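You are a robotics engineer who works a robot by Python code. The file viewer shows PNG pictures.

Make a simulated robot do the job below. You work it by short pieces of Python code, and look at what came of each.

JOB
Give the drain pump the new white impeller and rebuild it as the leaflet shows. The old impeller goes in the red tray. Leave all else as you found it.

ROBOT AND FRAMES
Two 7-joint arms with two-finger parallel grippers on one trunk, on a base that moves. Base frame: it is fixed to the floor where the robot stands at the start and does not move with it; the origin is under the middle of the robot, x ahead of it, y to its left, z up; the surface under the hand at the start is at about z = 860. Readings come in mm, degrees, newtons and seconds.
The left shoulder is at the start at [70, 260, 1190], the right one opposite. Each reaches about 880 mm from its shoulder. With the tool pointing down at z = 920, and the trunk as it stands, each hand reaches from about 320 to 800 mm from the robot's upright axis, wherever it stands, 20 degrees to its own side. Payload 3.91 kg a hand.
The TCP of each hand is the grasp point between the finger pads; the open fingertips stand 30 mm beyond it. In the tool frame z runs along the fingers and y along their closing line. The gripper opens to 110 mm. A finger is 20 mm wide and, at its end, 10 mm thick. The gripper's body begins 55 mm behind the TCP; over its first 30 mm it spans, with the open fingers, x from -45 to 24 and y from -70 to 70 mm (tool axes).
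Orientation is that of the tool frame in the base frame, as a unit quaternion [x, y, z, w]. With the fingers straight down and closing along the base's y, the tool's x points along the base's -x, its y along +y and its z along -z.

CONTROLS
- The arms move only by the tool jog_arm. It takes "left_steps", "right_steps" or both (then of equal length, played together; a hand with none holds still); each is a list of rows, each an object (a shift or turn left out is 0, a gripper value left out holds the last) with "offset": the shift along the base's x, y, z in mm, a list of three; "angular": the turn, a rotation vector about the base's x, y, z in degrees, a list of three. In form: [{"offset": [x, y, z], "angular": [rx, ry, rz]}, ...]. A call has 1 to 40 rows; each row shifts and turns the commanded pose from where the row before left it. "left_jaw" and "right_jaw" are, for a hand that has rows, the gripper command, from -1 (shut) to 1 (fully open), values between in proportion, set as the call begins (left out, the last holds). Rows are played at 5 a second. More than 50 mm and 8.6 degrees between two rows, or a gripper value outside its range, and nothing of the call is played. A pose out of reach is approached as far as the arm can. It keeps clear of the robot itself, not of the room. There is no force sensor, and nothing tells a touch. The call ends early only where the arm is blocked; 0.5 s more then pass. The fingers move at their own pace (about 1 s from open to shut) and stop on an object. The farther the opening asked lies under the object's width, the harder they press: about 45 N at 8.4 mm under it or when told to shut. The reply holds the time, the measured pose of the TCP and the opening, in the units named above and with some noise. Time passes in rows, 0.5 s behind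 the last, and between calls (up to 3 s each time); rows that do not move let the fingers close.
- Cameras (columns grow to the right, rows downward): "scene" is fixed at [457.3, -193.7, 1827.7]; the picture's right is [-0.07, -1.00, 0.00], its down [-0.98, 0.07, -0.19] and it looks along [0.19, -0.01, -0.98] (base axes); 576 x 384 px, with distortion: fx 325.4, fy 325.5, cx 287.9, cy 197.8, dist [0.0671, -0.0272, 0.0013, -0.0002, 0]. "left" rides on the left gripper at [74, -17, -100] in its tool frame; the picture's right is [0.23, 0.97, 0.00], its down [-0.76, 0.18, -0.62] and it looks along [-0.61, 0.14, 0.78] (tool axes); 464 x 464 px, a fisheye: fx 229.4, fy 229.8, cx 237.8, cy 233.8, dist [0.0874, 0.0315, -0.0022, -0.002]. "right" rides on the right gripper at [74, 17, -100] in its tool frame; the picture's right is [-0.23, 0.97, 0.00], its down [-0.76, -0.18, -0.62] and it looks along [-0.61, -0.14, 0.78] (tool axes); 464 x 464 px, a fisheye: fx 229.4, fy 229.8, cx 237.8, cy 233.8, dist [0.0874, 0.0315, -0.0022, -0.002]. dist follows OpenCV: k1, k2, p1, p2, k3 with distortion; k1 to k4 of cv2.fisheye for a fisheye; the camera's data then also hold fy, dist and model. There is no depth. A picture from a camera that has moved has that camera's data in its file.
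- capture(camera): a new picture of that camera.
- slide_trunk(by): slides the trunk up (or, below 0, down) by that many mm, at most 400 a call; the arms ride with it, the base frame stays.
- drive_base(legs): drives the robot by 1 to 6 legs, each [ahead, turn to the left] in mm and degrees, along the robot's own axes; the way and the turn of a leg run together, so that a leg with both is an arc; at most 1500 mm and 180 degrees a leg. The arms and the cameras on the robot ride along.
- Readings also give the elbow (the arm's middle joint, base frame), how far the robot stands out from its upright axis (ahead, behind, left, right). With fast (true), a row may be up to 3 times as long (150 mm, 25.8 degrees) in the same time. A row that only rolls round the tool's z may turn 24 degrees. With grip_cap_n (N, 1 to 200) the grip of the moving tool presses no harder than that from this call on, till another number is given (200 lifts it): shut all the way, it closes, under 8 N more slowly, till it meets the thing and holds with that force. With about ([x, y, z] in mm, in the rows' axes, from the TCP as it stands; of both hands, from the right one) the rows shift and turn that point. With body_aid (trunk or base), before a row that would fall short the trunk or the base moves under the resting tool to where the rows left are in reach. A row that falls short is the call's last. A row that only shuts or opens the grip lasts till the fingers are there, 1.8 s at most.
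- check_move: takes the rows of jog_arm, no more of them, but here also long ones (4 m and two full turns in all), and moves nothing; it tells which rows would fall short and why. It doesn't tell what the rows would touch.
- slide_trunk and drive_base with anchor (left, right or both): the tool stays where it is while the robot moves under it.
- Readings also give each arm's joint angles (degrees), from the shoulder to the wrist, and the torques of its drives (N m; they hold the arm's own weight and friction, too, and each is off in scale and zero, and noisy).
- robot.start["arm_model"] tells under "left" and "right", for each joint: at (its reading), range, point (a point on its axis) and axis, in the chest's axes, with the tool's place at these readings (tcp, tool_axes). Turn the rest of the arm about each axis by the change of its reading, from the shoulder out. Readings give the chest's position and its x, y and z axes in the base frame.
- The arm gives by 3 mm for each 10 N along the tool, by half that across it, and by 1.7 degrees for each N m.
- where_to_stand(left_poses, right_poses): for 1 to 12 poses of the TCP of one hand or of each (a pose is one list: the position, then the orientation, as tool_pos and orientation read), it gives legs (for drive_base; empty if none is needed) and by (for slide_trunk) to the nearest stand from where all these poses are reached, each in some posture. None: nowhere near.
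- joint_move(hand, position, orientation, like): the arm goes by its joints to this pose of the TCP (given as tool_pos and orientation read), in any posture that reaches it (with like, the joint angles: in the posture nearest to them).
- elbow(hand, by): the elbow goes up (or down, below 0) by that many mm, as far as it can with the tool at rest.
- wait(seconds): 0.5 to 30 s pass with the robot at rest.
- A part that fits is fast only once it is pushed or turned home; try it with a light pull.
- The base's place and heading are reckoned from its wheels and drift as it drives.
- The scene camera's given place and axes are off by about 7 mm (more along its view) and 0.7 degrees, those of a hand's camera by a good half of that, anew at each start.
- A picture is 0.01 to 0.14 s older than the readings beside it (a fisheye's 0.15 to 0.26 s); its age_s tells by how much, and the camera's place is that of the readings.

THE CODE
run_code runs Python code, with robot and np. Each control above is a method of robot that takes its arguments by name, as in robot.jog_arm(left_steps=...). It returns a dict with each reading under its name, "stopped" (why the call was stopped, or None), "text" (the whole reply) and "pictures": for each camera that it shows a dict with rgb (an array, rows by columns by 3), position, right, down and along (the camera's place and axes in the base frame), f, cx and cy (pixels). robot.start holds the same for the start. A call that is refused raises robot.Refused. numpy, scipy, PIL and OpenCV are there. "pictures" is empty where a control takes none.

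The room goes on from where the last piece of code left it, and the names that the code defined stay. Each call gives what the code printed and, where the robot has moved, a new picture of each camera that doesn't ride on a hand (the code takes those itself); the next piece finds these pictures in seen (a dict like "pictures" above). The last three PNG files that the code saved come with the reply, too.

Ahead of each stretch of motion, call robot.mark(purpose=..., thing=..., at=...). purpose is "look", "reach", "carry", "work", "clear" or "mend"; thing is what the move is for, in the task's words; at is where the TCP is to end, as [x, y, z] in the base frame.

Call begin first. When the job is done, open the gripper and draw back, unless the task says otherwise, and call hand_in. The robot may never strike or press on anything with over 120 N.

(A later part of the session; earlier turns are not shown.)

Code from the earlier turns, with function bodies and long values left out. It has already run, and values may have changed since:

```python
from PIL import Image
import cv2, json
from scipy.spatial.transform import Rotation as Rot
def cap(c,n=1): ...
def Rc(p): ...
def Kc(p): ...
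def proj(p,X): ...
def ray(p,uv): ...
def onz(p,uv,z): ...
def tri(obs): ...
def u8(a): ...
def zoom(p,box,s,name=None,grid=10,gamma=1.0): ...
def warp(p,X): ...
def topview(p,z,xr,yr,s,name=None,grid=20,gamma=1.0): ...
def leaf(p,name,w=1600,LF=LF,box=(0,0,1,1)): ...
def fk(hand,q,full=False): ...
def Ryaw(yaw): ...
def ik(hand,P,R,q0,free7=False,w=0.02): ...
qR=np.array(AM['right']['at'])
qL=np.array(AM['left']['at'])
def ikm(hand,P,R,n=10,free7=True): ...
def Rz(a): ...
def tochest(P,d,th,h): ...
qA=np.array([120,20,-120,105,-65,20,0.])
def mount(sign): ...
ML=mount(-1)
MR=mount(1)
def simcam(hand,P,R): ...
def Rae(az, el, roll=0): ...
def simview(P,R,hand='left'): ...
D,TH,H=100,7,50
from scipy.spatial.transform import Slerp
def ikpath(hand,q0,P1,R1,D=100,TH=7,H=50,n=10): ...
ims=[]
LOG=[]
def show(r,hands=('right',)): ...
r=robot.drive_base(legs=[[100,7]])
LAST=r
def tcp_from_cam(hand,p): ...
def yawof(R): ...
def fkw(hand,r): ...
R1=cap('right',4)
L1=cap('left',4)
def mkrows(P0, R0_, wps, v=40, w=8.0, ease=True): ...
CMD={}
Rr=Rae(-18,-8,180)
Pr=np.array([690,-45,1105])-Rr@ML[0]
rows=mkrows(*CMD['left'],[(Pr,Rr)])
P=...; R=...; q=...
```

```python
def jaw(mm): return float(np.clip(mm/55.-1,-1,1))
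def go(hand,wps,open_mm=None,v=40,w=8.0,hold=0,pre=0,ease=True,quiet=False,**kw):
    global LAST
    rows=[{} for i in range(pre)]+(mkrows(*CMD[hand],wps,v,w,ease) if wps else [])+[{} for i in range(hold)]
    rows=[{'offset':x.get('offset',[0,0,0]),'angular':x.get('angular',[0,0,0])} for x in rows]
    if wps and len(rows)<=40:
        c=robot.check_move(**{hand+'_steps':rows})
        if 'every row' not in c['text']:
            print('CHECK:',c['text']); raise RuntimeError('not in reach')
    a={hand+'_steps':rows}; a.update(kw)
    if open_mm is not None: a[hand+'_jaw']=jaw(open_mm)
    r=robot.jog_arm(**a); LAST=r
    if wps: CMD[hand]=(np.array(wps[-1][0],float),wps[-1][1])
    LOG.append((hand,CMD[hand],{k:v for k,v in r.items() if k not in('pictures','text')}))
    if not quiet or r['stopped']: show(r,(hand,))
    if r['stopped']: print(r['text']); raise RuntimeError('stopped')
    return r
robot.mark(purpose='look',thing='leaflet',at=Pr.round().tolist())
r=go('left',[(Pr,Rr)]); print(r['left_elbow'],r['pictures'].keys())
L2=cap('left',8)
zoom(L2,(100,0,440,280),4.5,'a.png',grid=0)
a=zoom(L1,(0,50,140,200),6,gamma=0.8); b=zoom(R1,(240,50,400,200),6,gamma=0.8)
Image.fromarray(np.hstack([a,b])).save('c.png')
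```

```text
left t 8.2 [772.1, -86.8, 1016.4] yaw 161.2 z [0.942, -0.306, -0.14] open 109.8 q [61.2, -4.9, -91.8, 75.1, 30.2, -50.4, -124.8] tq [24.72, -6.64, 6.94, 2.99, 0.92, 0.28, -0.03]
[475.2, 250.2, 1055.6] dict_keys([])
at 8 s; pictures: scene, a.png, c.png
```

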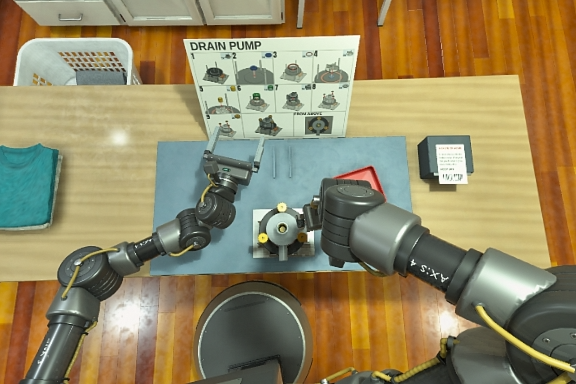

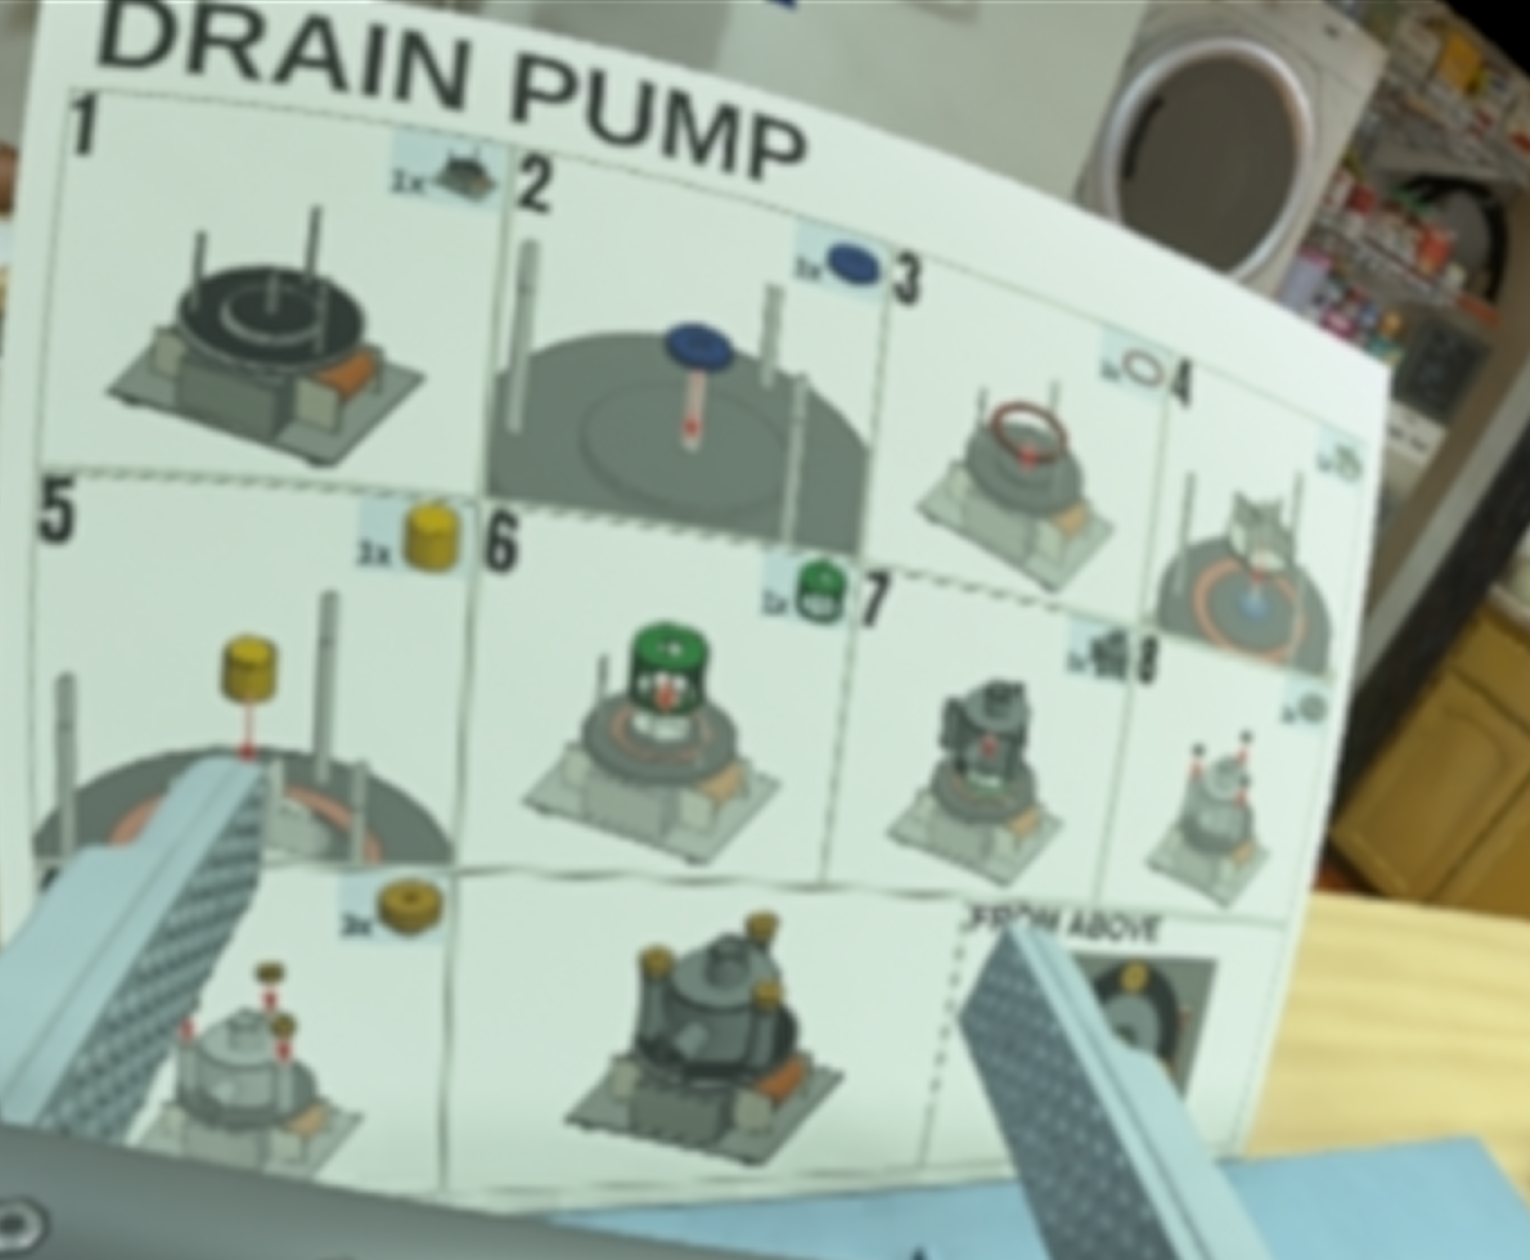

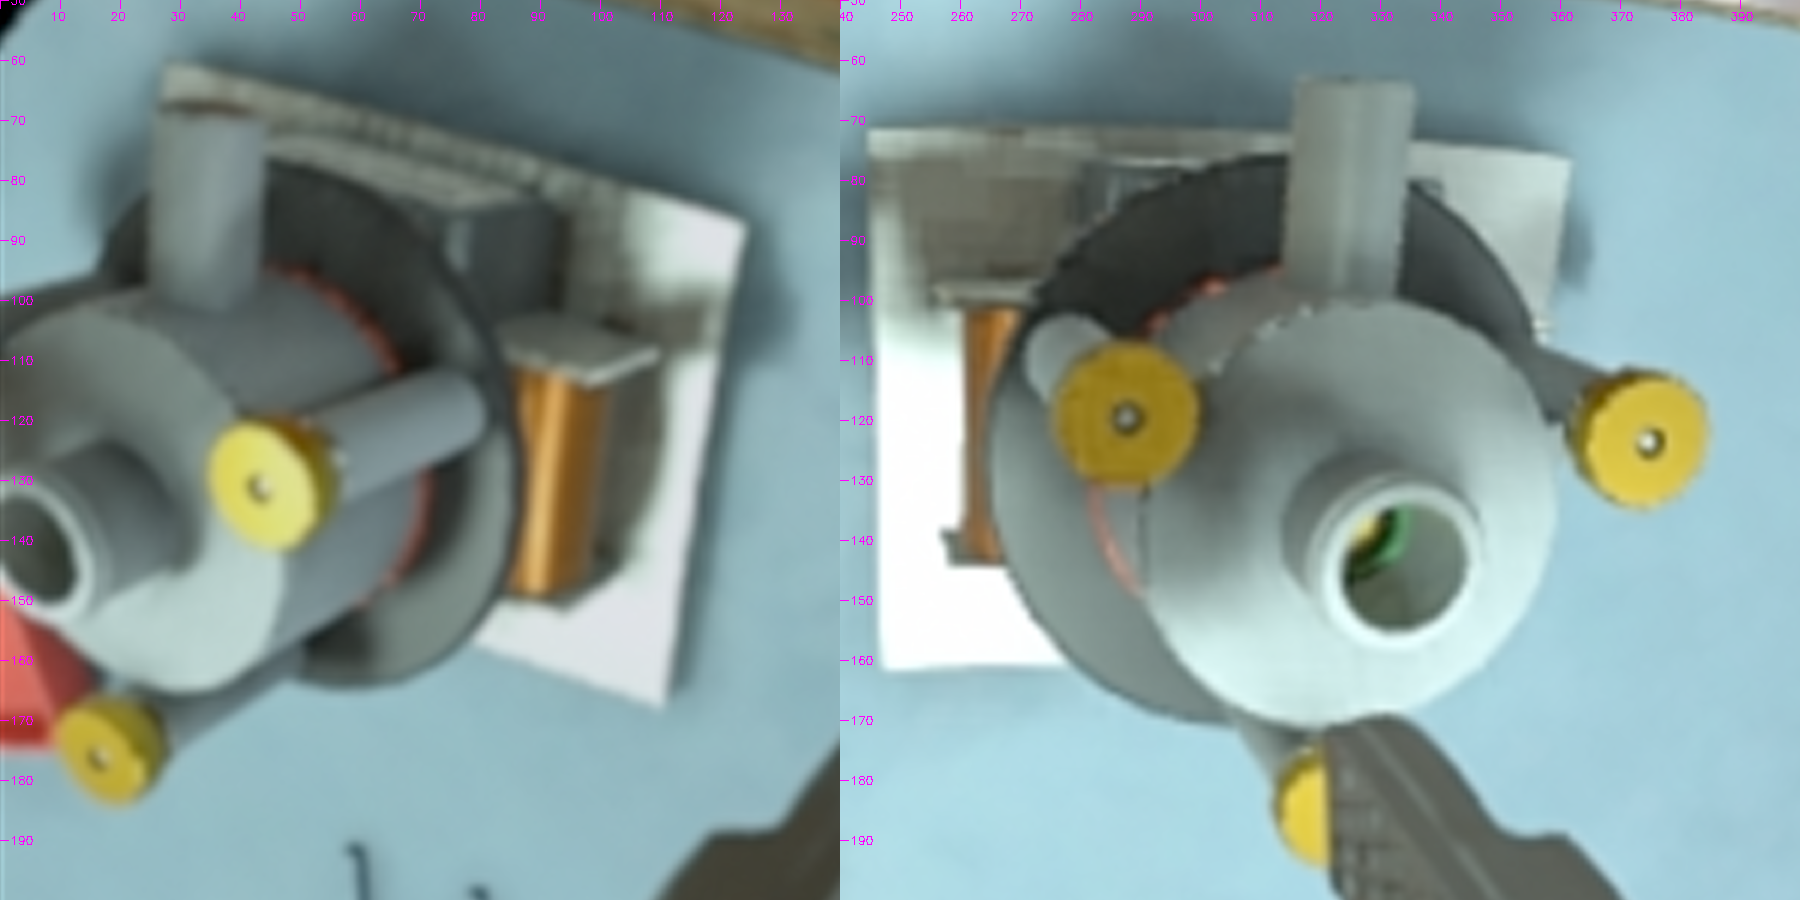

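```python
def sharp(p,amt=1.0,sig=1.0):
    q=dict(p); g=cv2.GaussianBlur(p['rgb'],(0,0),sig); q['rgb']=p['rgb']+amt*(p['rgb']-g); return q
L2=cap('left',20); L2s=sharp(L2,1.2)
def tile(ims,cols,name):
    h=max(i.shape[0] for i in ims); w=max(i.shape[1] for i in ims)
    rows=-(-len(ims)//cols); out=np.zeros((rows*h,cols*w,3),np.uint8)
    for k,i in enumerate(ims): out[k//cols*h:k//cols*h+i.shape[0],k%cols*w:k%cols*w+i.shape[1]]=i
    Image.fromarray(out).save(name)
bx=[(120,35,200,115),(212,45,292,125),(210,120,290,200),(278,120,358,200),(335,80,415,160),(335,135,415,215)]
tile([zoom(L2s,b,7.5,grid=0) for b in bx],3,'a.png')
bx=[(125,185,205,265),(215,190,295,270),(135,100,215,180),(285,50,365,130)]
tile([zoom(L2s,b,8,grid=0) for b in bx],2,'b.png')
```

```text
at 8 s; pictures: a.png, b.png
```

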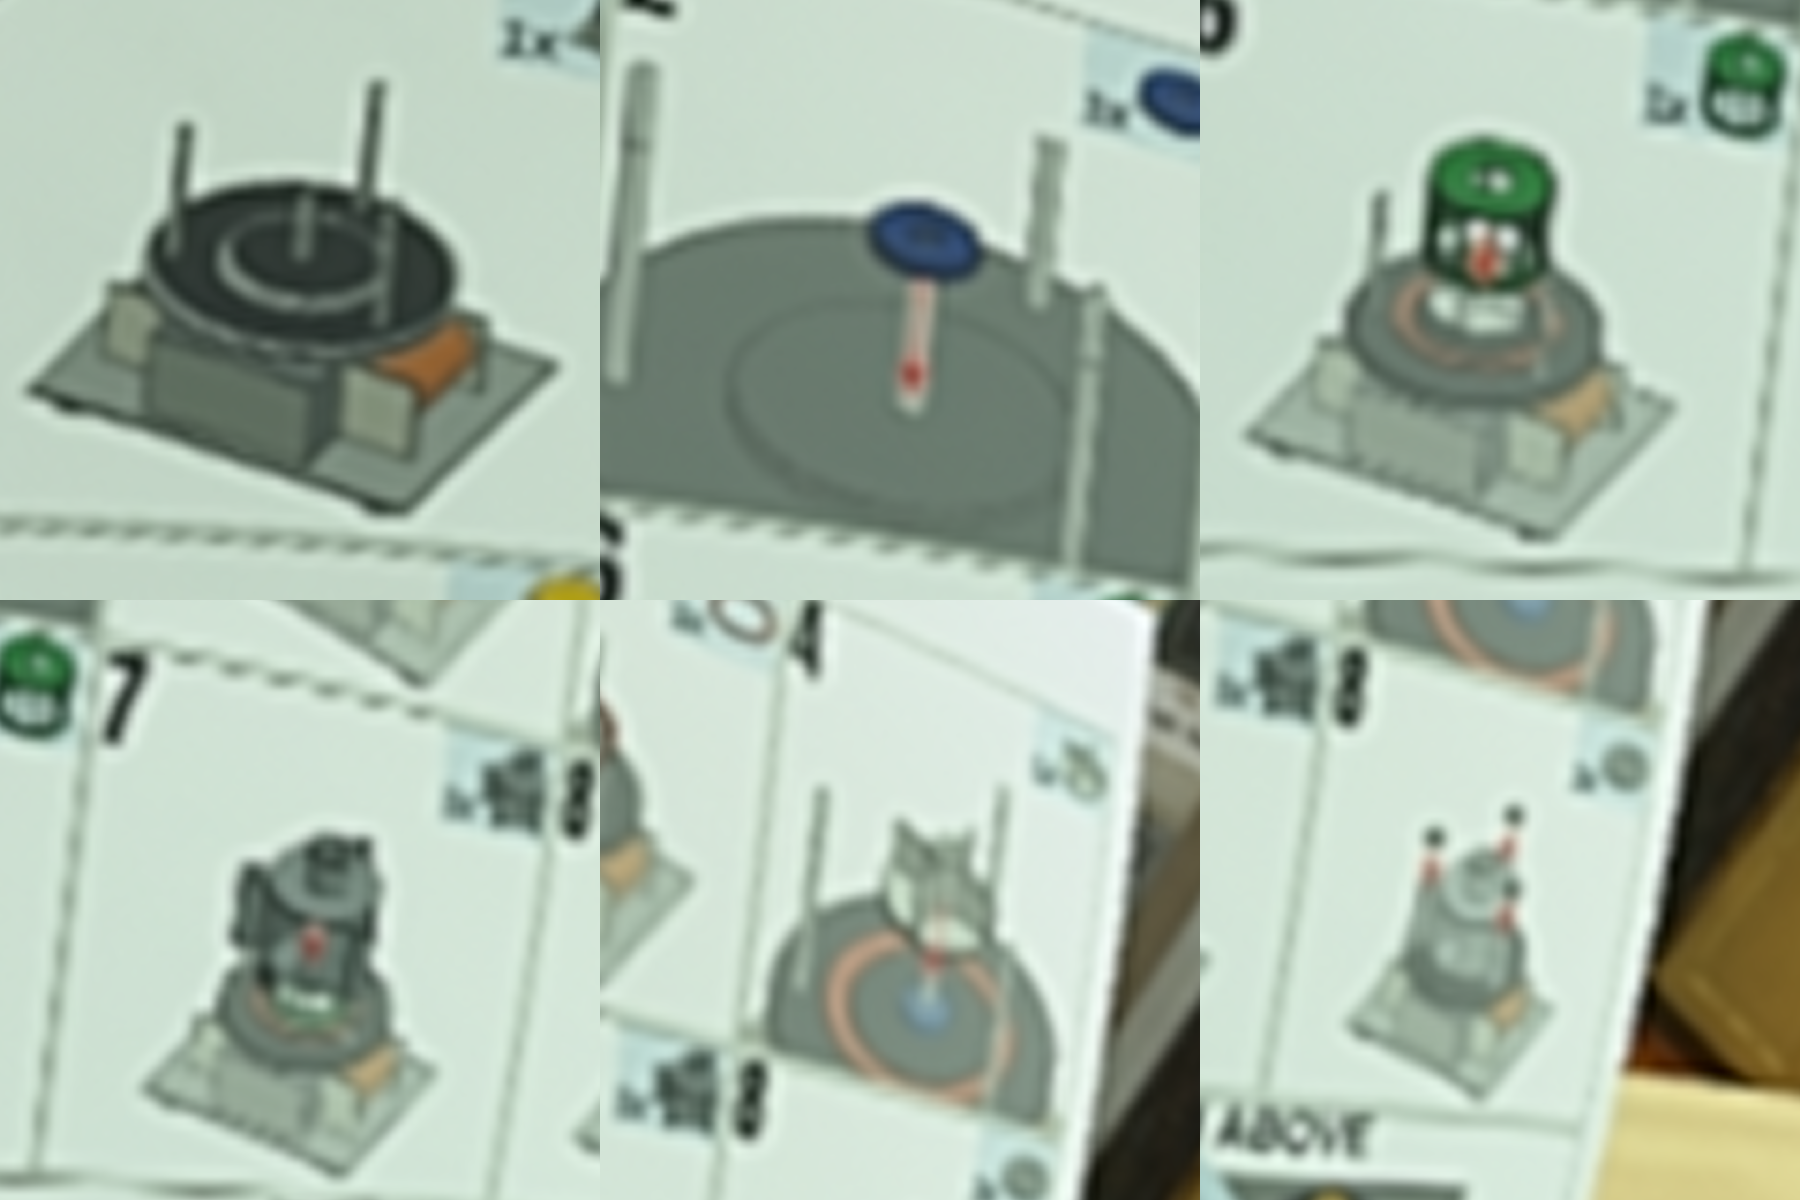

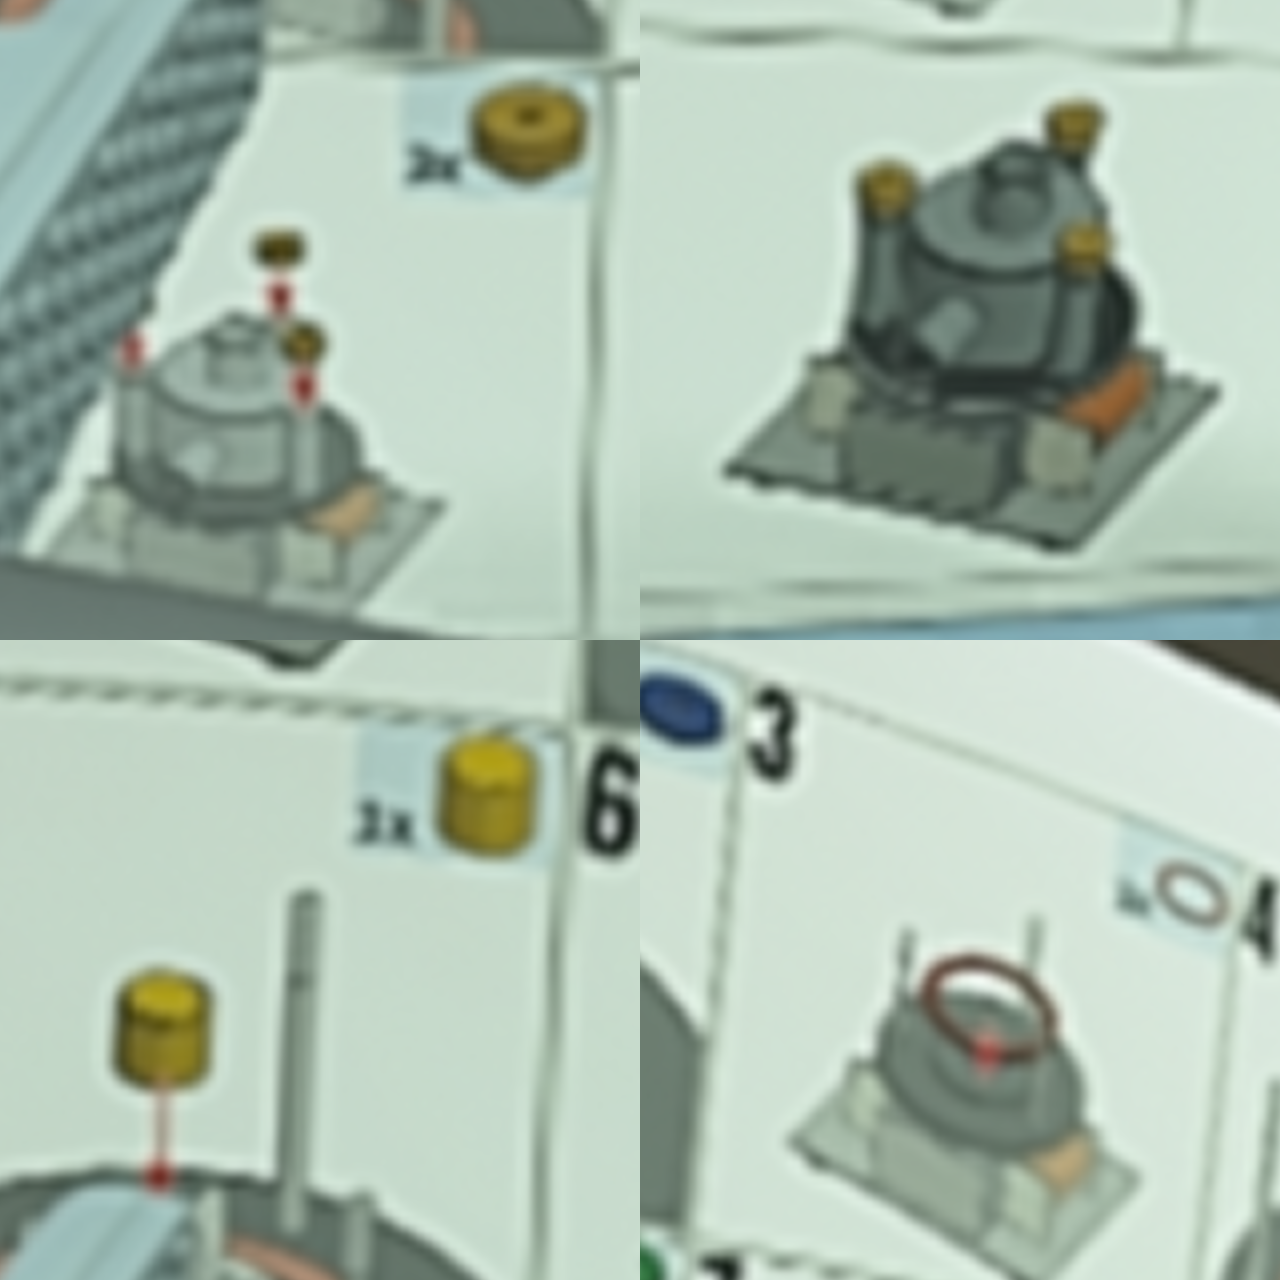

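```python
ims=[]
for C,az,el in [((471,45,1030),-48,-6),((471,45,1030),-55,-6),((468,55,1030),-45,-8)]:
    R=Rae(az,el,180); P=np.array(C)-R@ML[0]
    q,e,m=ikpath('left',np.array(LAST['left_joint angles']),P,R); pts=fk('left',q,True)[2]
    print(C,P.round(),(P+30*R[:,2]).round(),q.round(),round(e),round(m),[(Rz(TH)@pts[i]+[100,6,1240]).round() for i in (3,4,5)])
    print(robot.check_move(left_steps=mkrows(*CMD['left'],[(np.array([640,-10,1000]),Rae(-32,-7,180)),(P,R)]))['text'])
    ims.append(simview(P,R))
tile(ims,3,'a.png')
```

```text
(471, 45, 1030) [520. -35. 946.] [540. -57. 943.] [  20.   18.  -69.  118.   11.  -29. -159.] 0 26 [array([263., 378., 897.]), array([356., 168., 938.]), array([394., 106., 966.])]
every row is in reach
(471, 45, 1030) [510. -40. 946.] [527. -64. 943.] [  21.   19.  -66.  118.   -0.  -26. -153.] 0 26 [array([268., 389., 903.]), array([372., 183., 944.]), array([402., 115., 966.])]
every row is in reach
(468, 55, 1030) [519. -20. 943.] [540. -41. 939.] [  19.   19.  -69.  120.   14.  -33. -161.] 0 24 [array([253., 383., 896.]), array([346., 172., 939.]), array([386., 113., 969.])]
every row is in reach
at 8 s; pictures: scene, a.png
```

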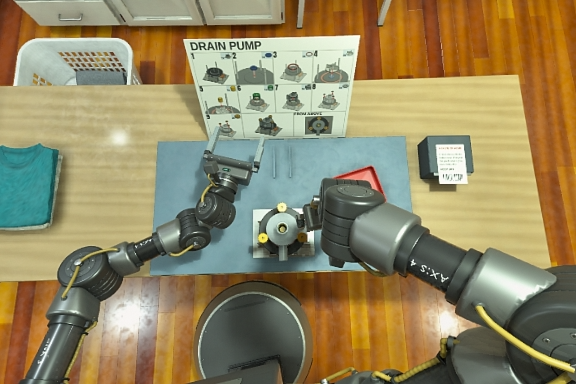

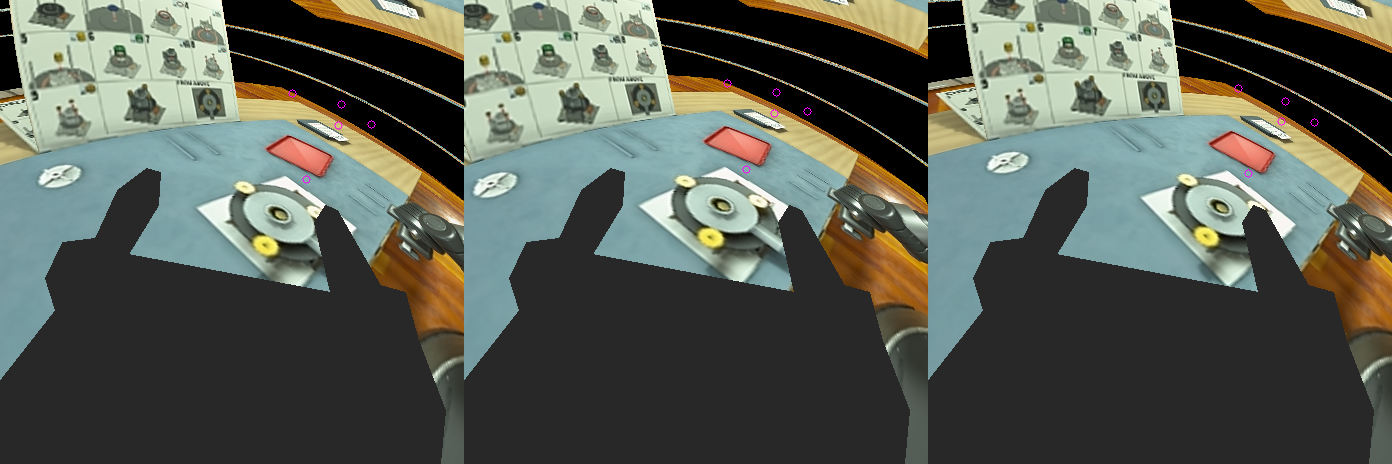

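```python
Ro=Rae(-48,-6,180); Po=np.array([471,45,1028])-Ro@ML[0]
robot.mark(purpose='look',thing='drain pump, from the side',at=Po.round().tolist())
r=go('left',[(np.array([640,-15,1000]),Rae(-32,-7,180)),(Po,Ro)],open_mm=8,v=35); print(r['left_elbow'])
L3=cap('left',12)
zoom(L3,(0,0,464,464),2,'a.png',grid=50)
zoom(sharp(L3,0.8),(255,60,405,210),9,'b.png')
```

```text
left t 10.6 [522.7, -32.4, 944.6] yaw 130.8 z [0.665, -0.74, -0.103] open 8.3 q [50.9, 18.1, -113.7, 116.6, 48.5, -32.6, -146.7] tq [16.27, -1.82, 6.16, 3.97, 0.72, 0.52, 0.05]
[402.4, 398.8, 998.8]
at 11 s; pictures: scene, a.png, b.png
```

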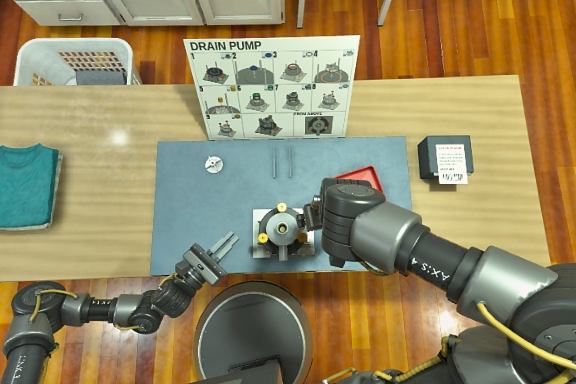

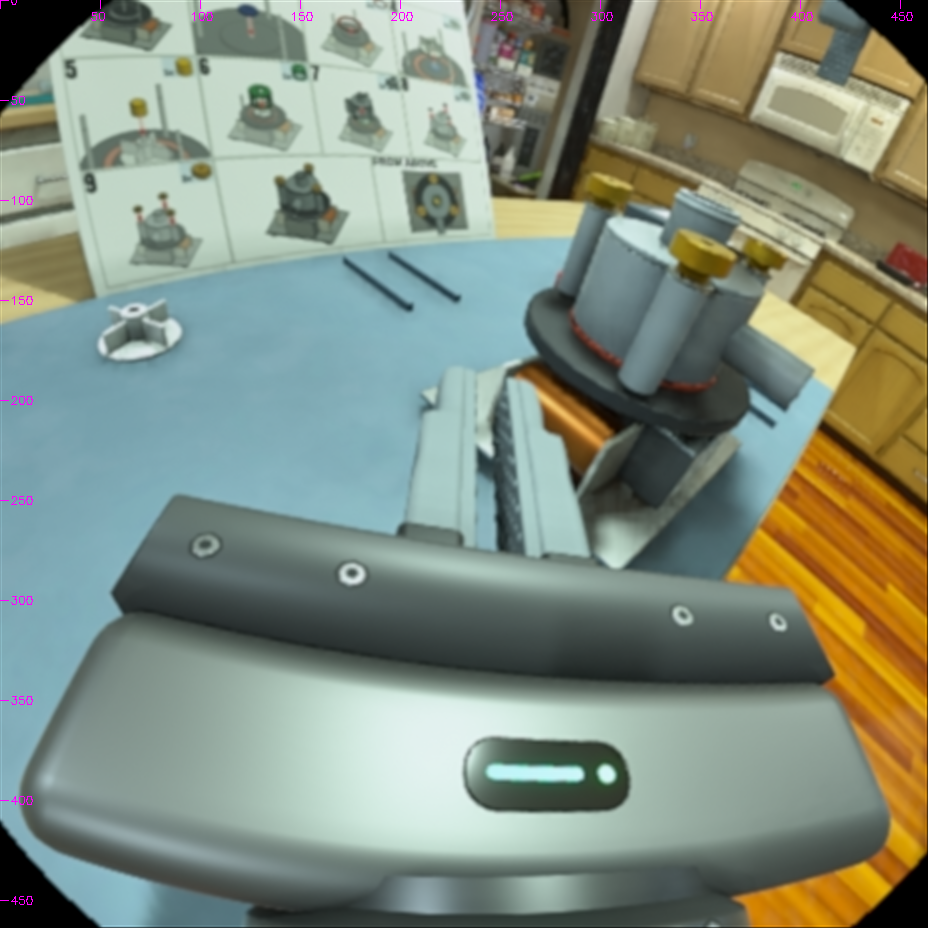

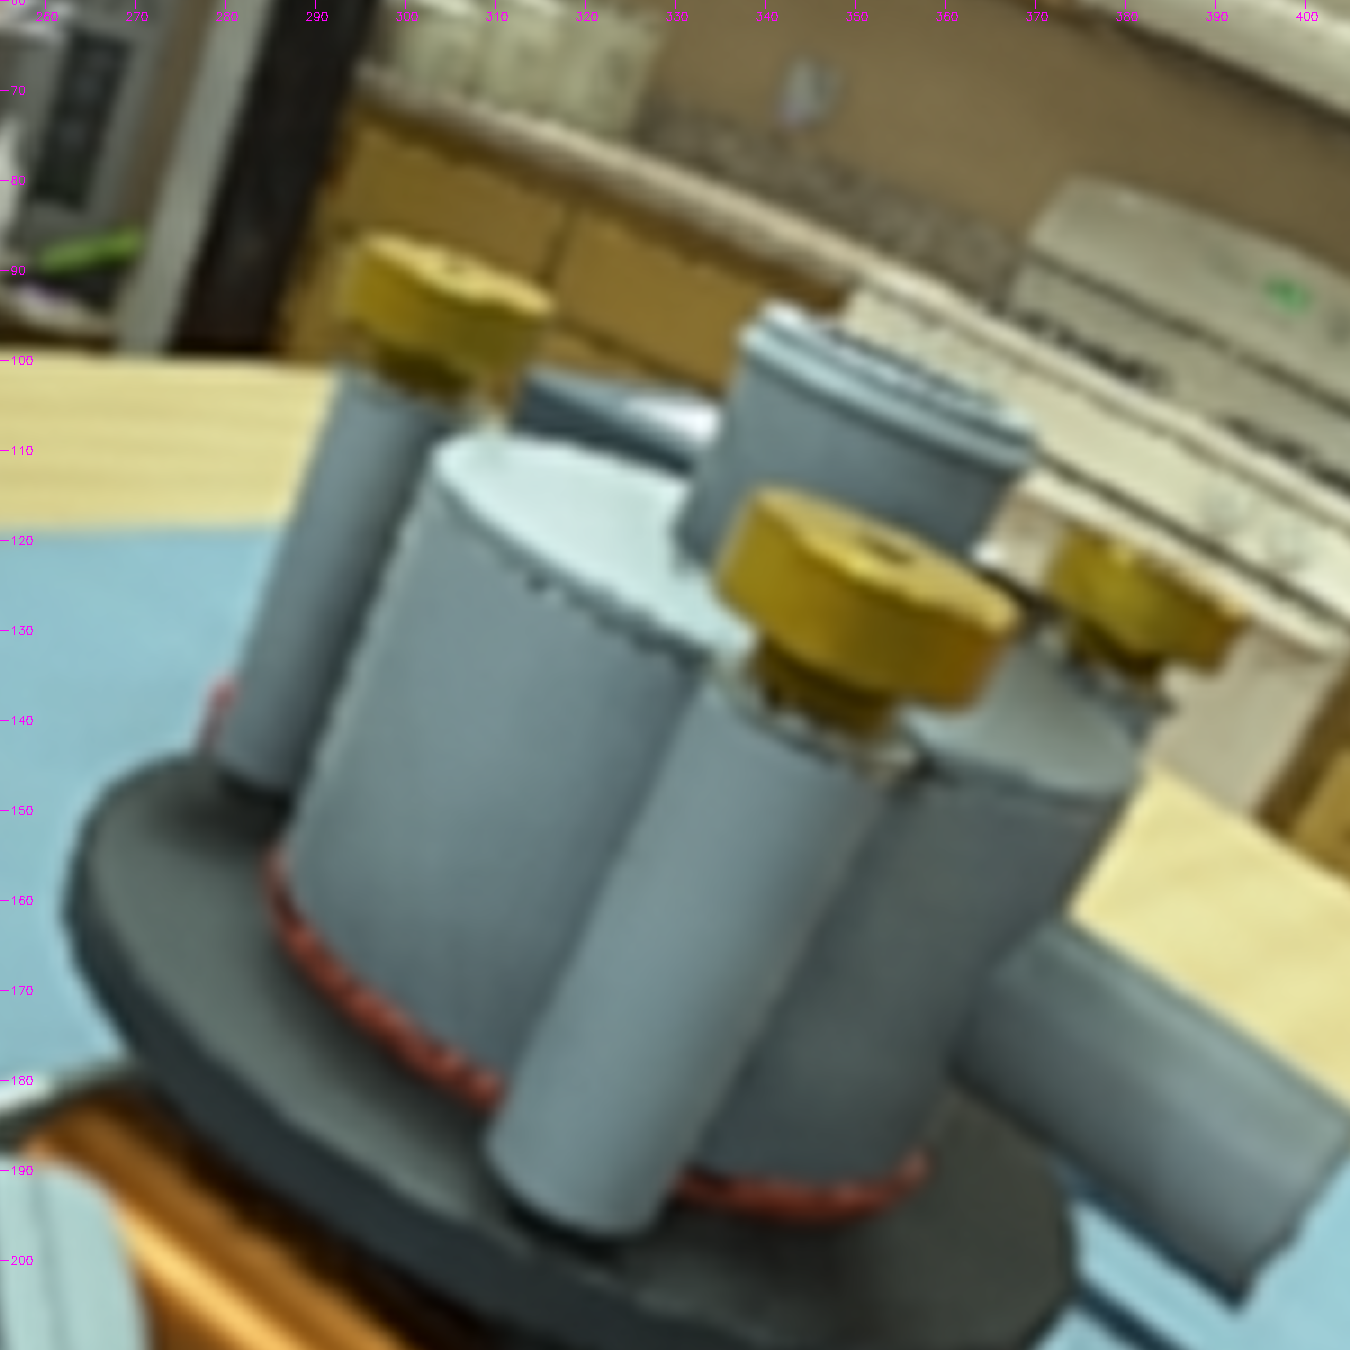

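```python
def sideview(p,c,hw,zr,s,name=None,grid=5,gamma=0.85,lines=()):
    d=np.array(c[:2],float)-p['position'][:2]; d/=np.linalg.norm(d); e=np.array([d[1],-d[0]])
    us=-hw+np.arange(int(2*hw*s))/s; zs=zr[1]-np.arange(int((zr[1]-zr[0])*s))/s
    U,Z=np.meshgrid(us,zs)
    im=warp(p,np.stack([c[0]+U*e[0],c[1]+U*e[1],Z],-1))
    im=u8(255*(np.clip(im,0,255)/255)**gamma).copy()
    for z in range(int(np.ceil(zr[0]/grid))*grid,int(zr[1]),grid):
        r=int(round((zr[1]-z)*s)); cv2.line(im,(0,r),(10,r),(255,0,255),1); cv2.line(im,(im.shape[1]-10,r),(im.shape[1],r),(255,0,255),1); cv2.putText(im,str(z),(12,r+4),0,0.4,(255,0,255),1)
    for u in range(int(np.ceil(-hw/grid))*grid,int(hw),grid):
        k=int(round((u+hw)*s)); cv2.line(im,(k,0),(k,10),(255,0,255),1); cv2.line(im,(k,im.shape[0]-10),(k,im.shape[0]),(255,0,255),1); cv2.putText(im,str(u),(k-8,22),0,0.4,(255,0,255),1)
    for z in lines:
        r=int(round((zr[1]-z)*s)); im[r,::4]=(0,255,255)
    if name: Image.fromarray(im).save(name)
    return im
nL,e=tri([(R1,(374.8,123.5)),(L1,(43.8,131.0)),(L3,(353.2,121.1))]); print('L',nL,e)
nR,e=tri([(R1,(287.9,119.6)),(L3,(383.8,122.6))]); print('R',nR,e)
nF,e=tri([(L1,(16.6,176.2)),(L3,(306.0,89.6))]); print('F',nF,e)
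inl,e=tri([(R1,(333.7,143.3)),(L3,(354.8,101.6))]); print('inlet',inl,e)
L3s=sharp(L3,0.8)
tile([sideview(L3s,n,25,(965,1010),12) for n in (nF,nL,nR)],3,'a.png')
sideview(L3s,inl,95,(895,1025),8,'b.png',grid=10)
```

```text
L [ 518.42 -134.93 1000.09] [array([ 0.62, -0.65]), array([-0.99,  0.55]), array([-0.94,  1.16])]
R [ 511.97 -233.28 1001.44] [array([-0.1, -0.6]), array([-0.43, -0.37])]
F [ 589.49 -185.97 1002.39] [array([-0.15, -0.5 ]), array([-0.56, -0.39])]
inlet [ 537.38 -186.07 1010.6 ] [array([0.01, 0.04]), array([0.03, 0.03])]
at 11 s; pictures: a.png, b.png
```

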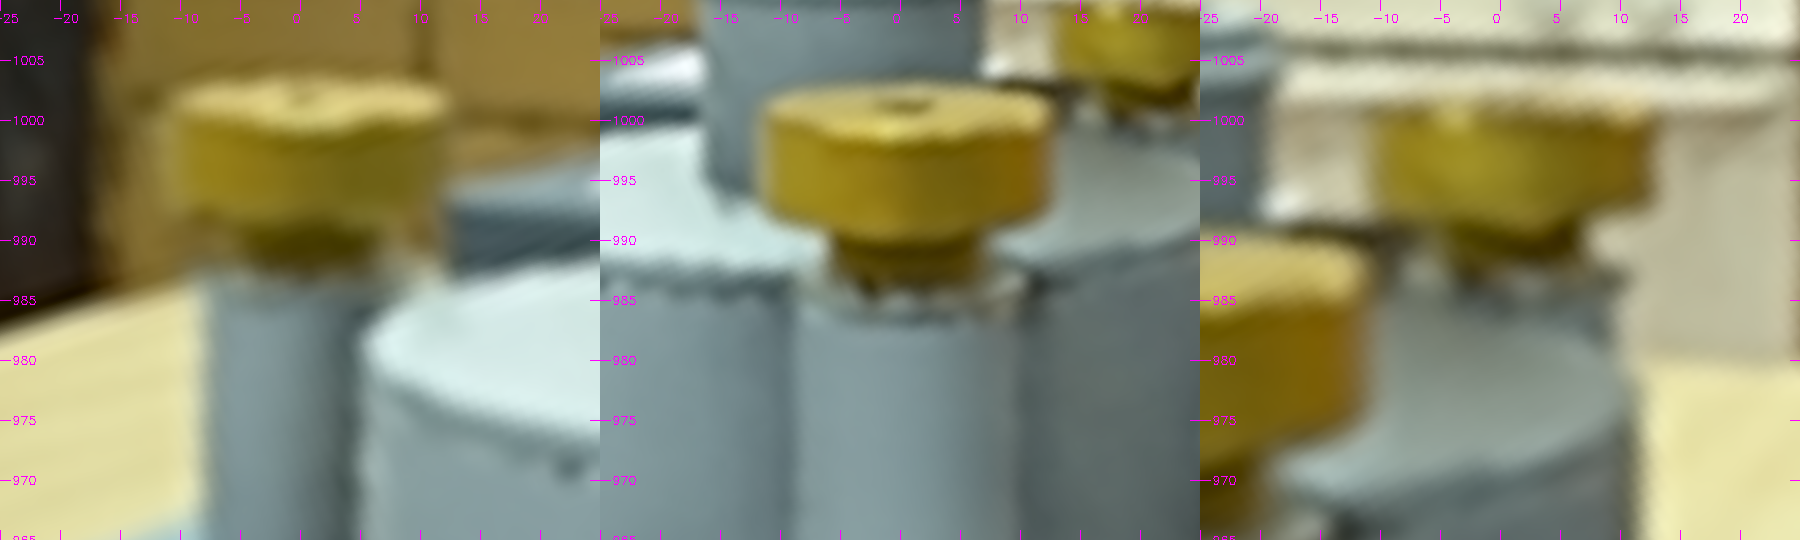

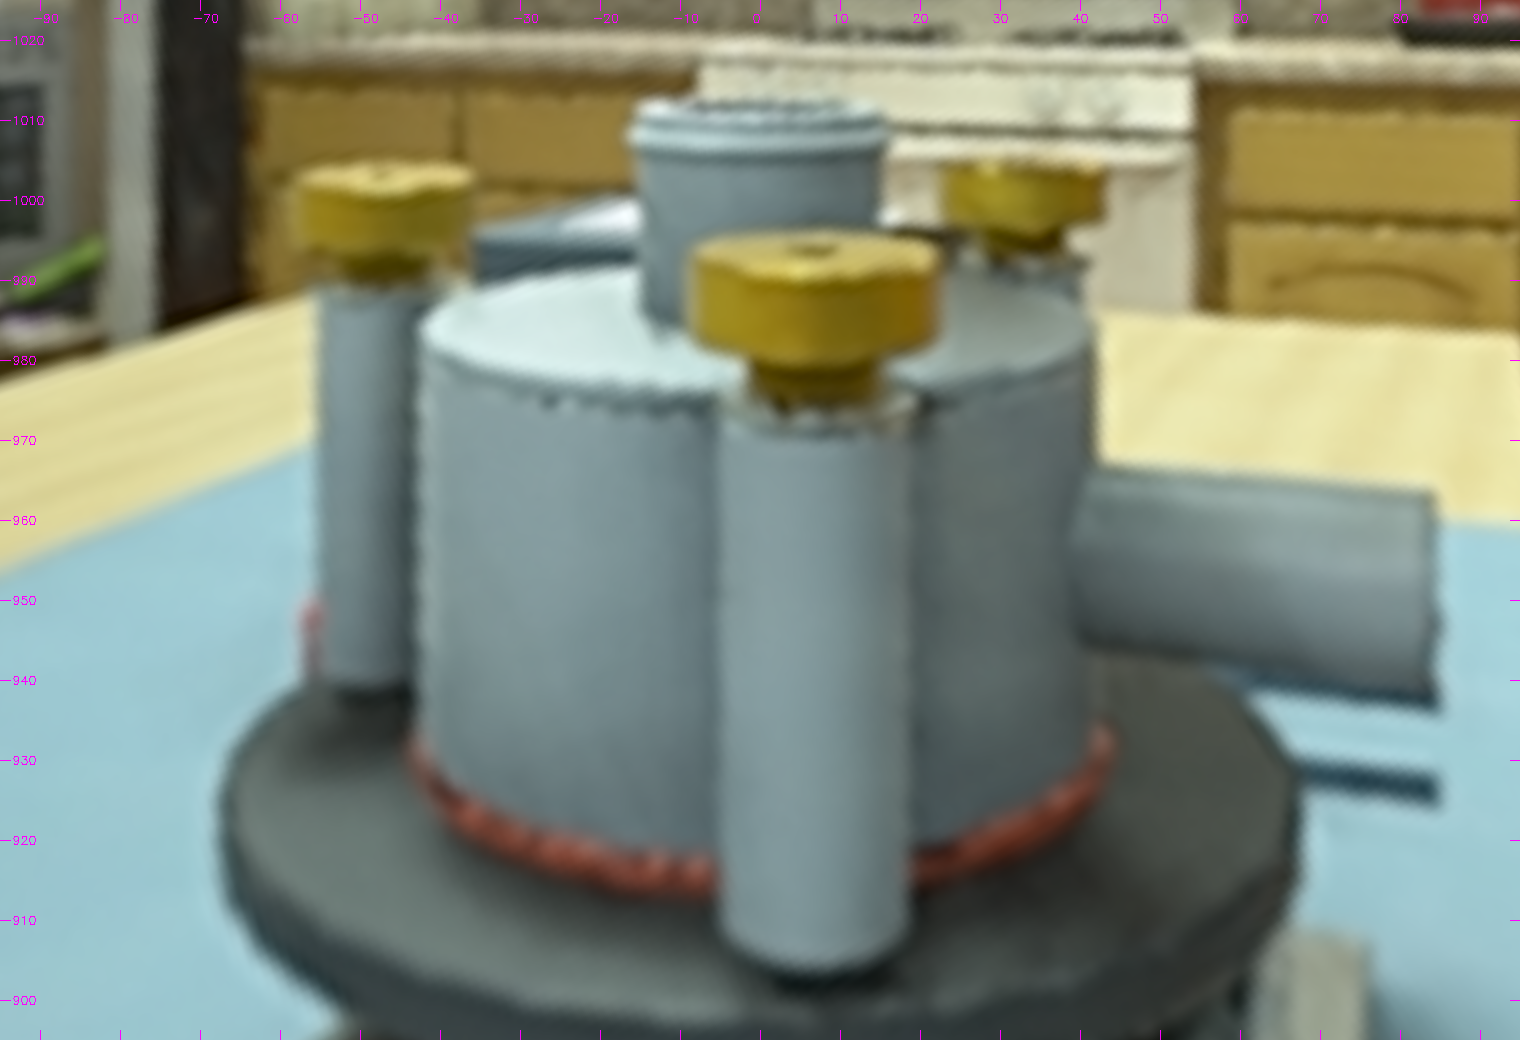

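```python
import datetime; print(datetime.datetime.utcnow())
R1b=cap('right',6); r_b=dict(LAST)
Pt=np.array([513.,-233,1140]); Rt=Ryaw(25)
qt,e,m=ik('right',tochest(Pt,100,7,50),Rz(-7)@Rt,np.r_[qA[:6],160]); print(qt,e,m)
robot.mark(purpose='reach',thing='right thumb nut',at=[512,-233,1023])
r=robot.joint_move(hand='right',position=Pt.tolist(),orientation=Rot.from_matrix(Rt).as_quat().tolist(),like=qt.round(1).tolist())
print(r['text']); LAST=r; CMD['right']=(Pt,Rt)
R2=cap('right',6); L4=cap('left',6)
print(tcp_from_cam('right',R2)[0],fkw('right',r)[0])
zoom(R2,(0,0,464,300),3,'a.png',grid=50)
```

```text
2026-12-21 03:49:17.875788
[ 140.27   43.41 -120.75  135.85  -69.16   28.74  160.  ] 0.007024281487276169 8.147484935772042
Traceback (most recent call last):
  File "code21", line 7, in <module>
    r=robot.joint_move(hand='right',position=Pt.tolist(),orientation=Rot.from_matrix(Rt).as_quat().tolist(),like=qt.round(1).tolist())
Refused: it found no way there; nothing moved
at 11 s; pictures: scene
```

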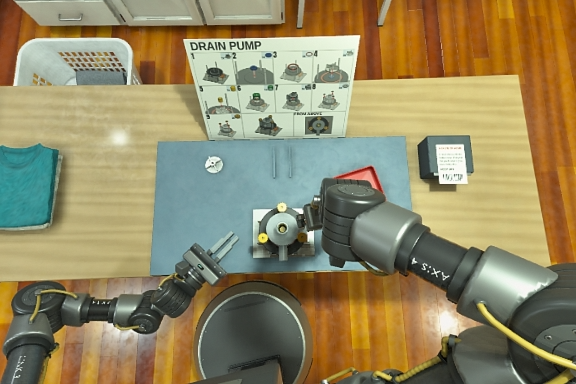

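```python
qR1=np.array(r_b['right_joint angles']); print(qR1)
for P in [(513,-233,1140),(513,-233,1180),(513,-233,1210),(540,-260,1170),(590,-186,1170),(590,-186,1140),(518,-135,1170)]:
    qt,e,m=ik('right',tochest(P,100,7,50),Rz(-7)@Ryaw(25),np.r_[qA[:6],160])
    tr=[]
    for s in np.linspace(0,1,21):
        T,O=fk('right',qR1+(qt-qR1)*s); tr.append(Rz(7)@T+[98,5,1240])
    tr=np.array(tr); print(P,qt.round(),round(m),'lowest',tr[tr[:,2].argmin()].round(),'ymin',tr[:,1].min().round(),'ymax',tr[:,1].max().round())
```

```text
[-24.  142.4  26.9 129.7 -51.1  29.1 164.1]
(513, -233, 1140) [ 140.   43. -121.  136.  -69.   29.  160.] 8 lowest [ 494. -292. 1081.] ymin -402.0 ymax -198.0
(513, -233, 1180) [ 146.   43. -121.  133.  -71.   36.  157.] 11 lowest [ 499. -291. 1101.] ymin -402.0 ymax -199.0
(513, -233, 1210) [ 150.   41. -121.  130.  -72.   41.  155.] 12 lowest [ 499. -318. 1112.] ymin -402.0 ymax -199.0
(540, -260, 1170) [ 145.   44. -126.  128.  -72.   33.  148.] 12 lowest [ 507. -311. 1084.] ymin -413.0 ymax -221.0
(590, -186, 1170) [ 138.   32. -124.  116.  -68.   34.  150.] 16 lowest [ 542. -284. 1076.] ymin -410.0 ymax -158.0
(590, -186, 1140) [ 134.   33. -123.  118.  -67.   29.  152.] 17 lowest [ 539. -286. 1063.] ymin -411.0 ymax -159.0
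(518, -135, 1170) [ 138.   29. -113.  129.  -65.   34.  171.] 15 lowest [ 519. -278. 1104.] ymin -387.0 ymax -115.0
at 11 s; pictures: none, as the robot has not moved
```

```python
Pt=np.array([513.,-233,1188]); Rt=Ryaw(25)
qt,e,m=ik('right',tochest(Pt,100,7,50),Rz(-7)@Rt,np.r_[qA[:6],160]); print(qt,e,m)
robot.mark(purpose='reach',thing='right thumb nut',at=[512,-233,1023])
r=robot.joint_move(hand='right',position=Pt.tolist(),orientation=Rot.from_matrix(Rt).as_quat().tolist(),like=qt.round(1).tolist())
print(r['text']); LAST=r; CMD['right']=(Pt,Rt)
R2=cap('right',6); L4=cap('left',6)
print(tcp_from_cam('right',R2)[0],fkw('right',r)[0])
_=zoom(R2,(0,0,464,300),3,'a.png',grid=50)
```

```text
[ 147.22   42.35 -120.73  132.11  -70.95   37.02  156.71] 0.004892545157651175 11.890613078633777
Traceback (most recent call last):
  File "code23", line 5, in <module>
    r=robot.joint_move(hand='right',position=Pt.tolist(),orientation=Rot.from_matrix(Rt).as_quat().tolist(),like=qt.round(1).tolist())
Refused: it found no way there; nothing moved
at 11 s; pictures: scene
```

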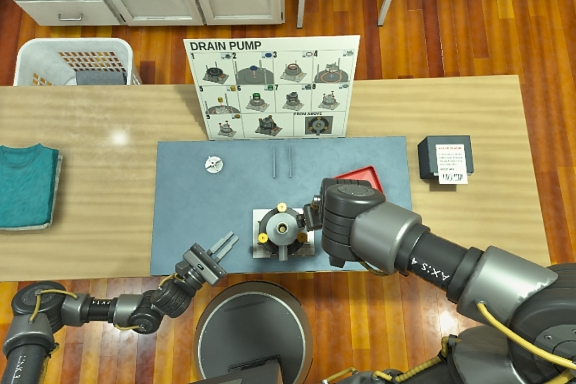

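```python
P0,Rr0=CMD['right']
for k,P in [('nR',(512,-233,1023)),('nL',(518,-135,1023)),('nF',(589,-186,1023)),('imp',(538,-186,960)),('tray',(648,-412,900)),('rib',(478,-355,895)),('new',(763,12,900))]:
    c=robot.check_move(right_steps=[{'offset':(np.array([P[0],P[1],1142])-P0).tolist(),'angular':[0,0,60]},{'offset':[0,0,P[2]-1142]}])
    print(k,c['text'])
def simjm(q0,qt):
    tr=[];til=[]
    for s in np.linspace(0,1,21):
        T,O=fk('right',q0+(qt-q0)*s); tr.append(Rz(7)@T+[98,5,1240]); til.append(np.degrees(np.arccos(-O[2,2])))
    return np.array(tr),max(til)
# all postures for one target
out=ikm('right',tochest((513,-233,1188),100,7,50),Rz(-7)@Ryaw(60),40,False)
seen_=[]
for e,m,q in out:
    if e<1 and all(np.abs(q-s).max()>10 for s in seen_):
        seen_.append(q); tr,t=simjm(qR1,q); print(q.round(),round(m),tr[:,2].min().round(),round(t),(Rz(7)@fk('right',q,True)[2][3]+[98,5,1240]).round())
```

```text
nR every row is in reach
nL right hand would fall short: row 1, 2 (row 1: joint 2, 5 at its end (1 is at the shoulder); short by 12.0 mm and 4.0 degrees; another posture of the arm reaches the last pose; with body_aid the robot looks for a place from which the rows are in reach)
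nF every row is in reach
imp right hand would fall short: row 2 (row 2: joint 1, 2 at its end (1 is at the shoulder); short by 16.0 mm and 0.0 degrees; another posture of the arm reaches the last pose; with body_aid the robot looks for a place from which the rows are in reach)
tray every row is in reach
rib every row is in reach
new right hand would fall short: row 1, 2 (row 1: joint 2, 5 at its end (1 is at the shoulder); short by 237.0 mm and 38.0 degrees; another posture of the arm reaches the last pose; with body_aid the robot looks for a place from which the rows are in reach)
code24:9: RuntimeWarning: invalid value encountered in arccos
  T,O=fk('right',q0+(qt-q0)*s); tr.append(Rz(7)@T+[98,5,1240]); til.append(np.degrees(np.arccos(-O[2,2])))
[ 147.   42. -121.  132.  -71.   37.  122.] 12 1104.0 44 [ 401. -457. 1482.]
[-29. 140.  53. 132. -66.  37. 122.] 7 1141.0 0 [ 388. -449. 1498.]
[160. -23. 144. 132.  38.  37. 122.] 0 1036.0 119 [ 325.  -97. 1566.]
at 11 s; pictures: scene
```

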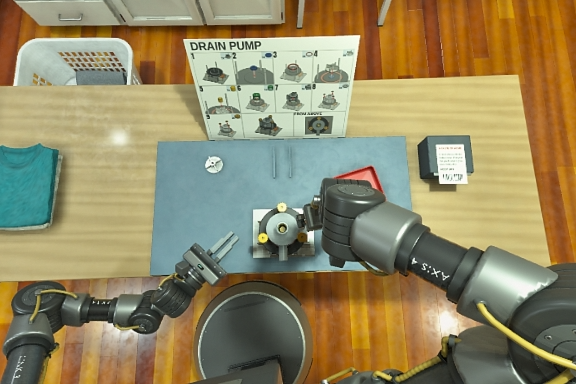

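```python
robot.mark(purpose='reach',thing='thumb nut',at=[518,-135,1023])
ok=False
for P,yaw,lk in [((518,-135,1175),40,True),((518,-135,1175),40,False),((513,-233,1230),25,True),((518,-135,1220),40,True),((518,-135,1220),40,False)]:
    Pt=np.array(P,float); Rt=Ryaw(yaw)
    qt,e,m=ik('right',tochest(Pt,100,7,50),Rz(-7)@Rt,np.r_[qA[:6],150]); tr,t=simjm(qR1,qt); print(P,qt.round(),round(m),tr[:,2].min().round())
    try:
        a=dict(hand='right',position=Pt.tolist(),orientation=Rot.from_matrix(Rt).as_quat().tolist())
        if lk: a['like']=qt.round(1).tolist()
        r=robot.joint_move(**a); ok=True; break
    except robot.Refused as ex: print('  refused',ex)
if ok:
    print(r['text']); LAST=r; CMD['right']=(Pt,Rt)
    R2=cap('right',6); L4=cap('left',6)
    print(tcp_from_cam('right',R2)[0],fkw('right',r)[0])
    _=zoom(R2,(0,0,464,300),3,'a.png',grid=50)
```

```text
(518, -135, 1175) [ 139.   29. -113.  128.  -65.   34.  156.] 16 1107.0
  refused it found no way there; nothing moved
(518, -135, 1175) [ 139.   29. -113.  128.  -65.   34.  156.] 16 1107.0
  refused it found no way there; nothing moved
(513, -233, 1230) [ 153.   40. -122.  128.  -73.   44.  152.] 11 1119.0
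  refused it found no way there; nothing moved
(518, -135, 1220) [ 145.   28. -113.  124.  -66.   42.  152.] 18 1124.0
  refused it found no way there; nothing moved
(518, -135, 1220) [ 145.   28. -113.  124.  -66.   42.  152.] 18 1124.0
  refused it found no way there; nothing moved
at 11 s; pictures: scene
```

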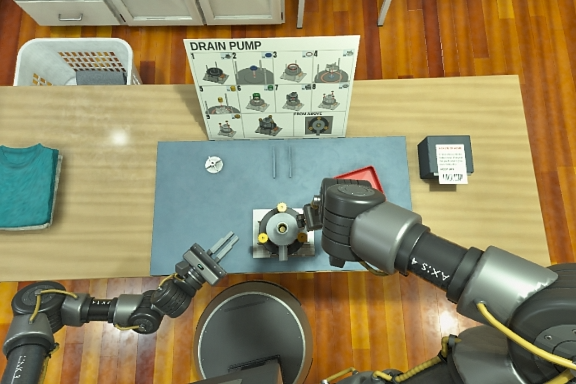

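```python
robot.mark(purpose='reach',thing='right thumb nut',at=[512,-233,1023])
rows=mkrows(*CMD['right'],[((512,-233,1075),Ryaw(60)),((512,-233,1023),Ryaw(10))]); print(robot.check_move(right_steps=rows)['text'])
print(robot.check_move(right_steps=[{'offset':(np.array([512,-233,1023])-CMD['right'][0]).tolist()},{'angular':[0,0,160]},{'angular':[0,0,170]}])['text'])
Pt=np.array([512.,-233,1080]); Rt=Ryaw(10)
r=go('right',[(Pt,Rt)],open_mm=40,v=25)
R2=cap('right',6); L4=cap('left',6)
print(tcp_from_cam('right',R2)[0],fkw('right',r)[0])
_=zoom(R2,(120,50,380,300),4.5,'a.png',grid=20)
_=sideview(sharp(L4,.8),nR,70,(960,1100),8,'b.png',grid=10)
```

```text
right hand would fall short: row 14 (row 14: joint 2, 7 at its end (1 is at the shoulder); short by 3.0 mm and 3.0 degrees; the last pose is in reach with the trunk moved by 100.0 mm; with body_aid the robot looks for a place from which the rows are in reach)
right hand would fall short: row 1 (row 1: joint 2, 7 at its end (1 is at the shoulder); short by 56.0 mm and 0.0 degrees; another posture of the arm reaches the last pose; with body_aid the robot looks for a place from which the rows are in reach)
CHECK: right hand would fall short: row 4, 5 (row 4: joint 2, 7 at its end (1 is at the shoulder); short by 10.0 mm and 0.0 degrees; the last pose is in reach with the trunk moved by -100.0 mm; with body_aid the robot looks for a place from which the rows are in reach)
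Traceback (most recent call last):
  File "code26", line 6, in <module>
    r=go('right',[(Pt,Rt)],open_mm=40,v=25)
  File "code16", line 10, in go
    print('CHECK:',c['text']); raise RuntimeError('not in reach')
                               ^^^^^^^^^^^^^^^^^^^^^^^^^^^^^^^^^^
RuntimeError: not in reach
at 11 s; pictures: scene
```

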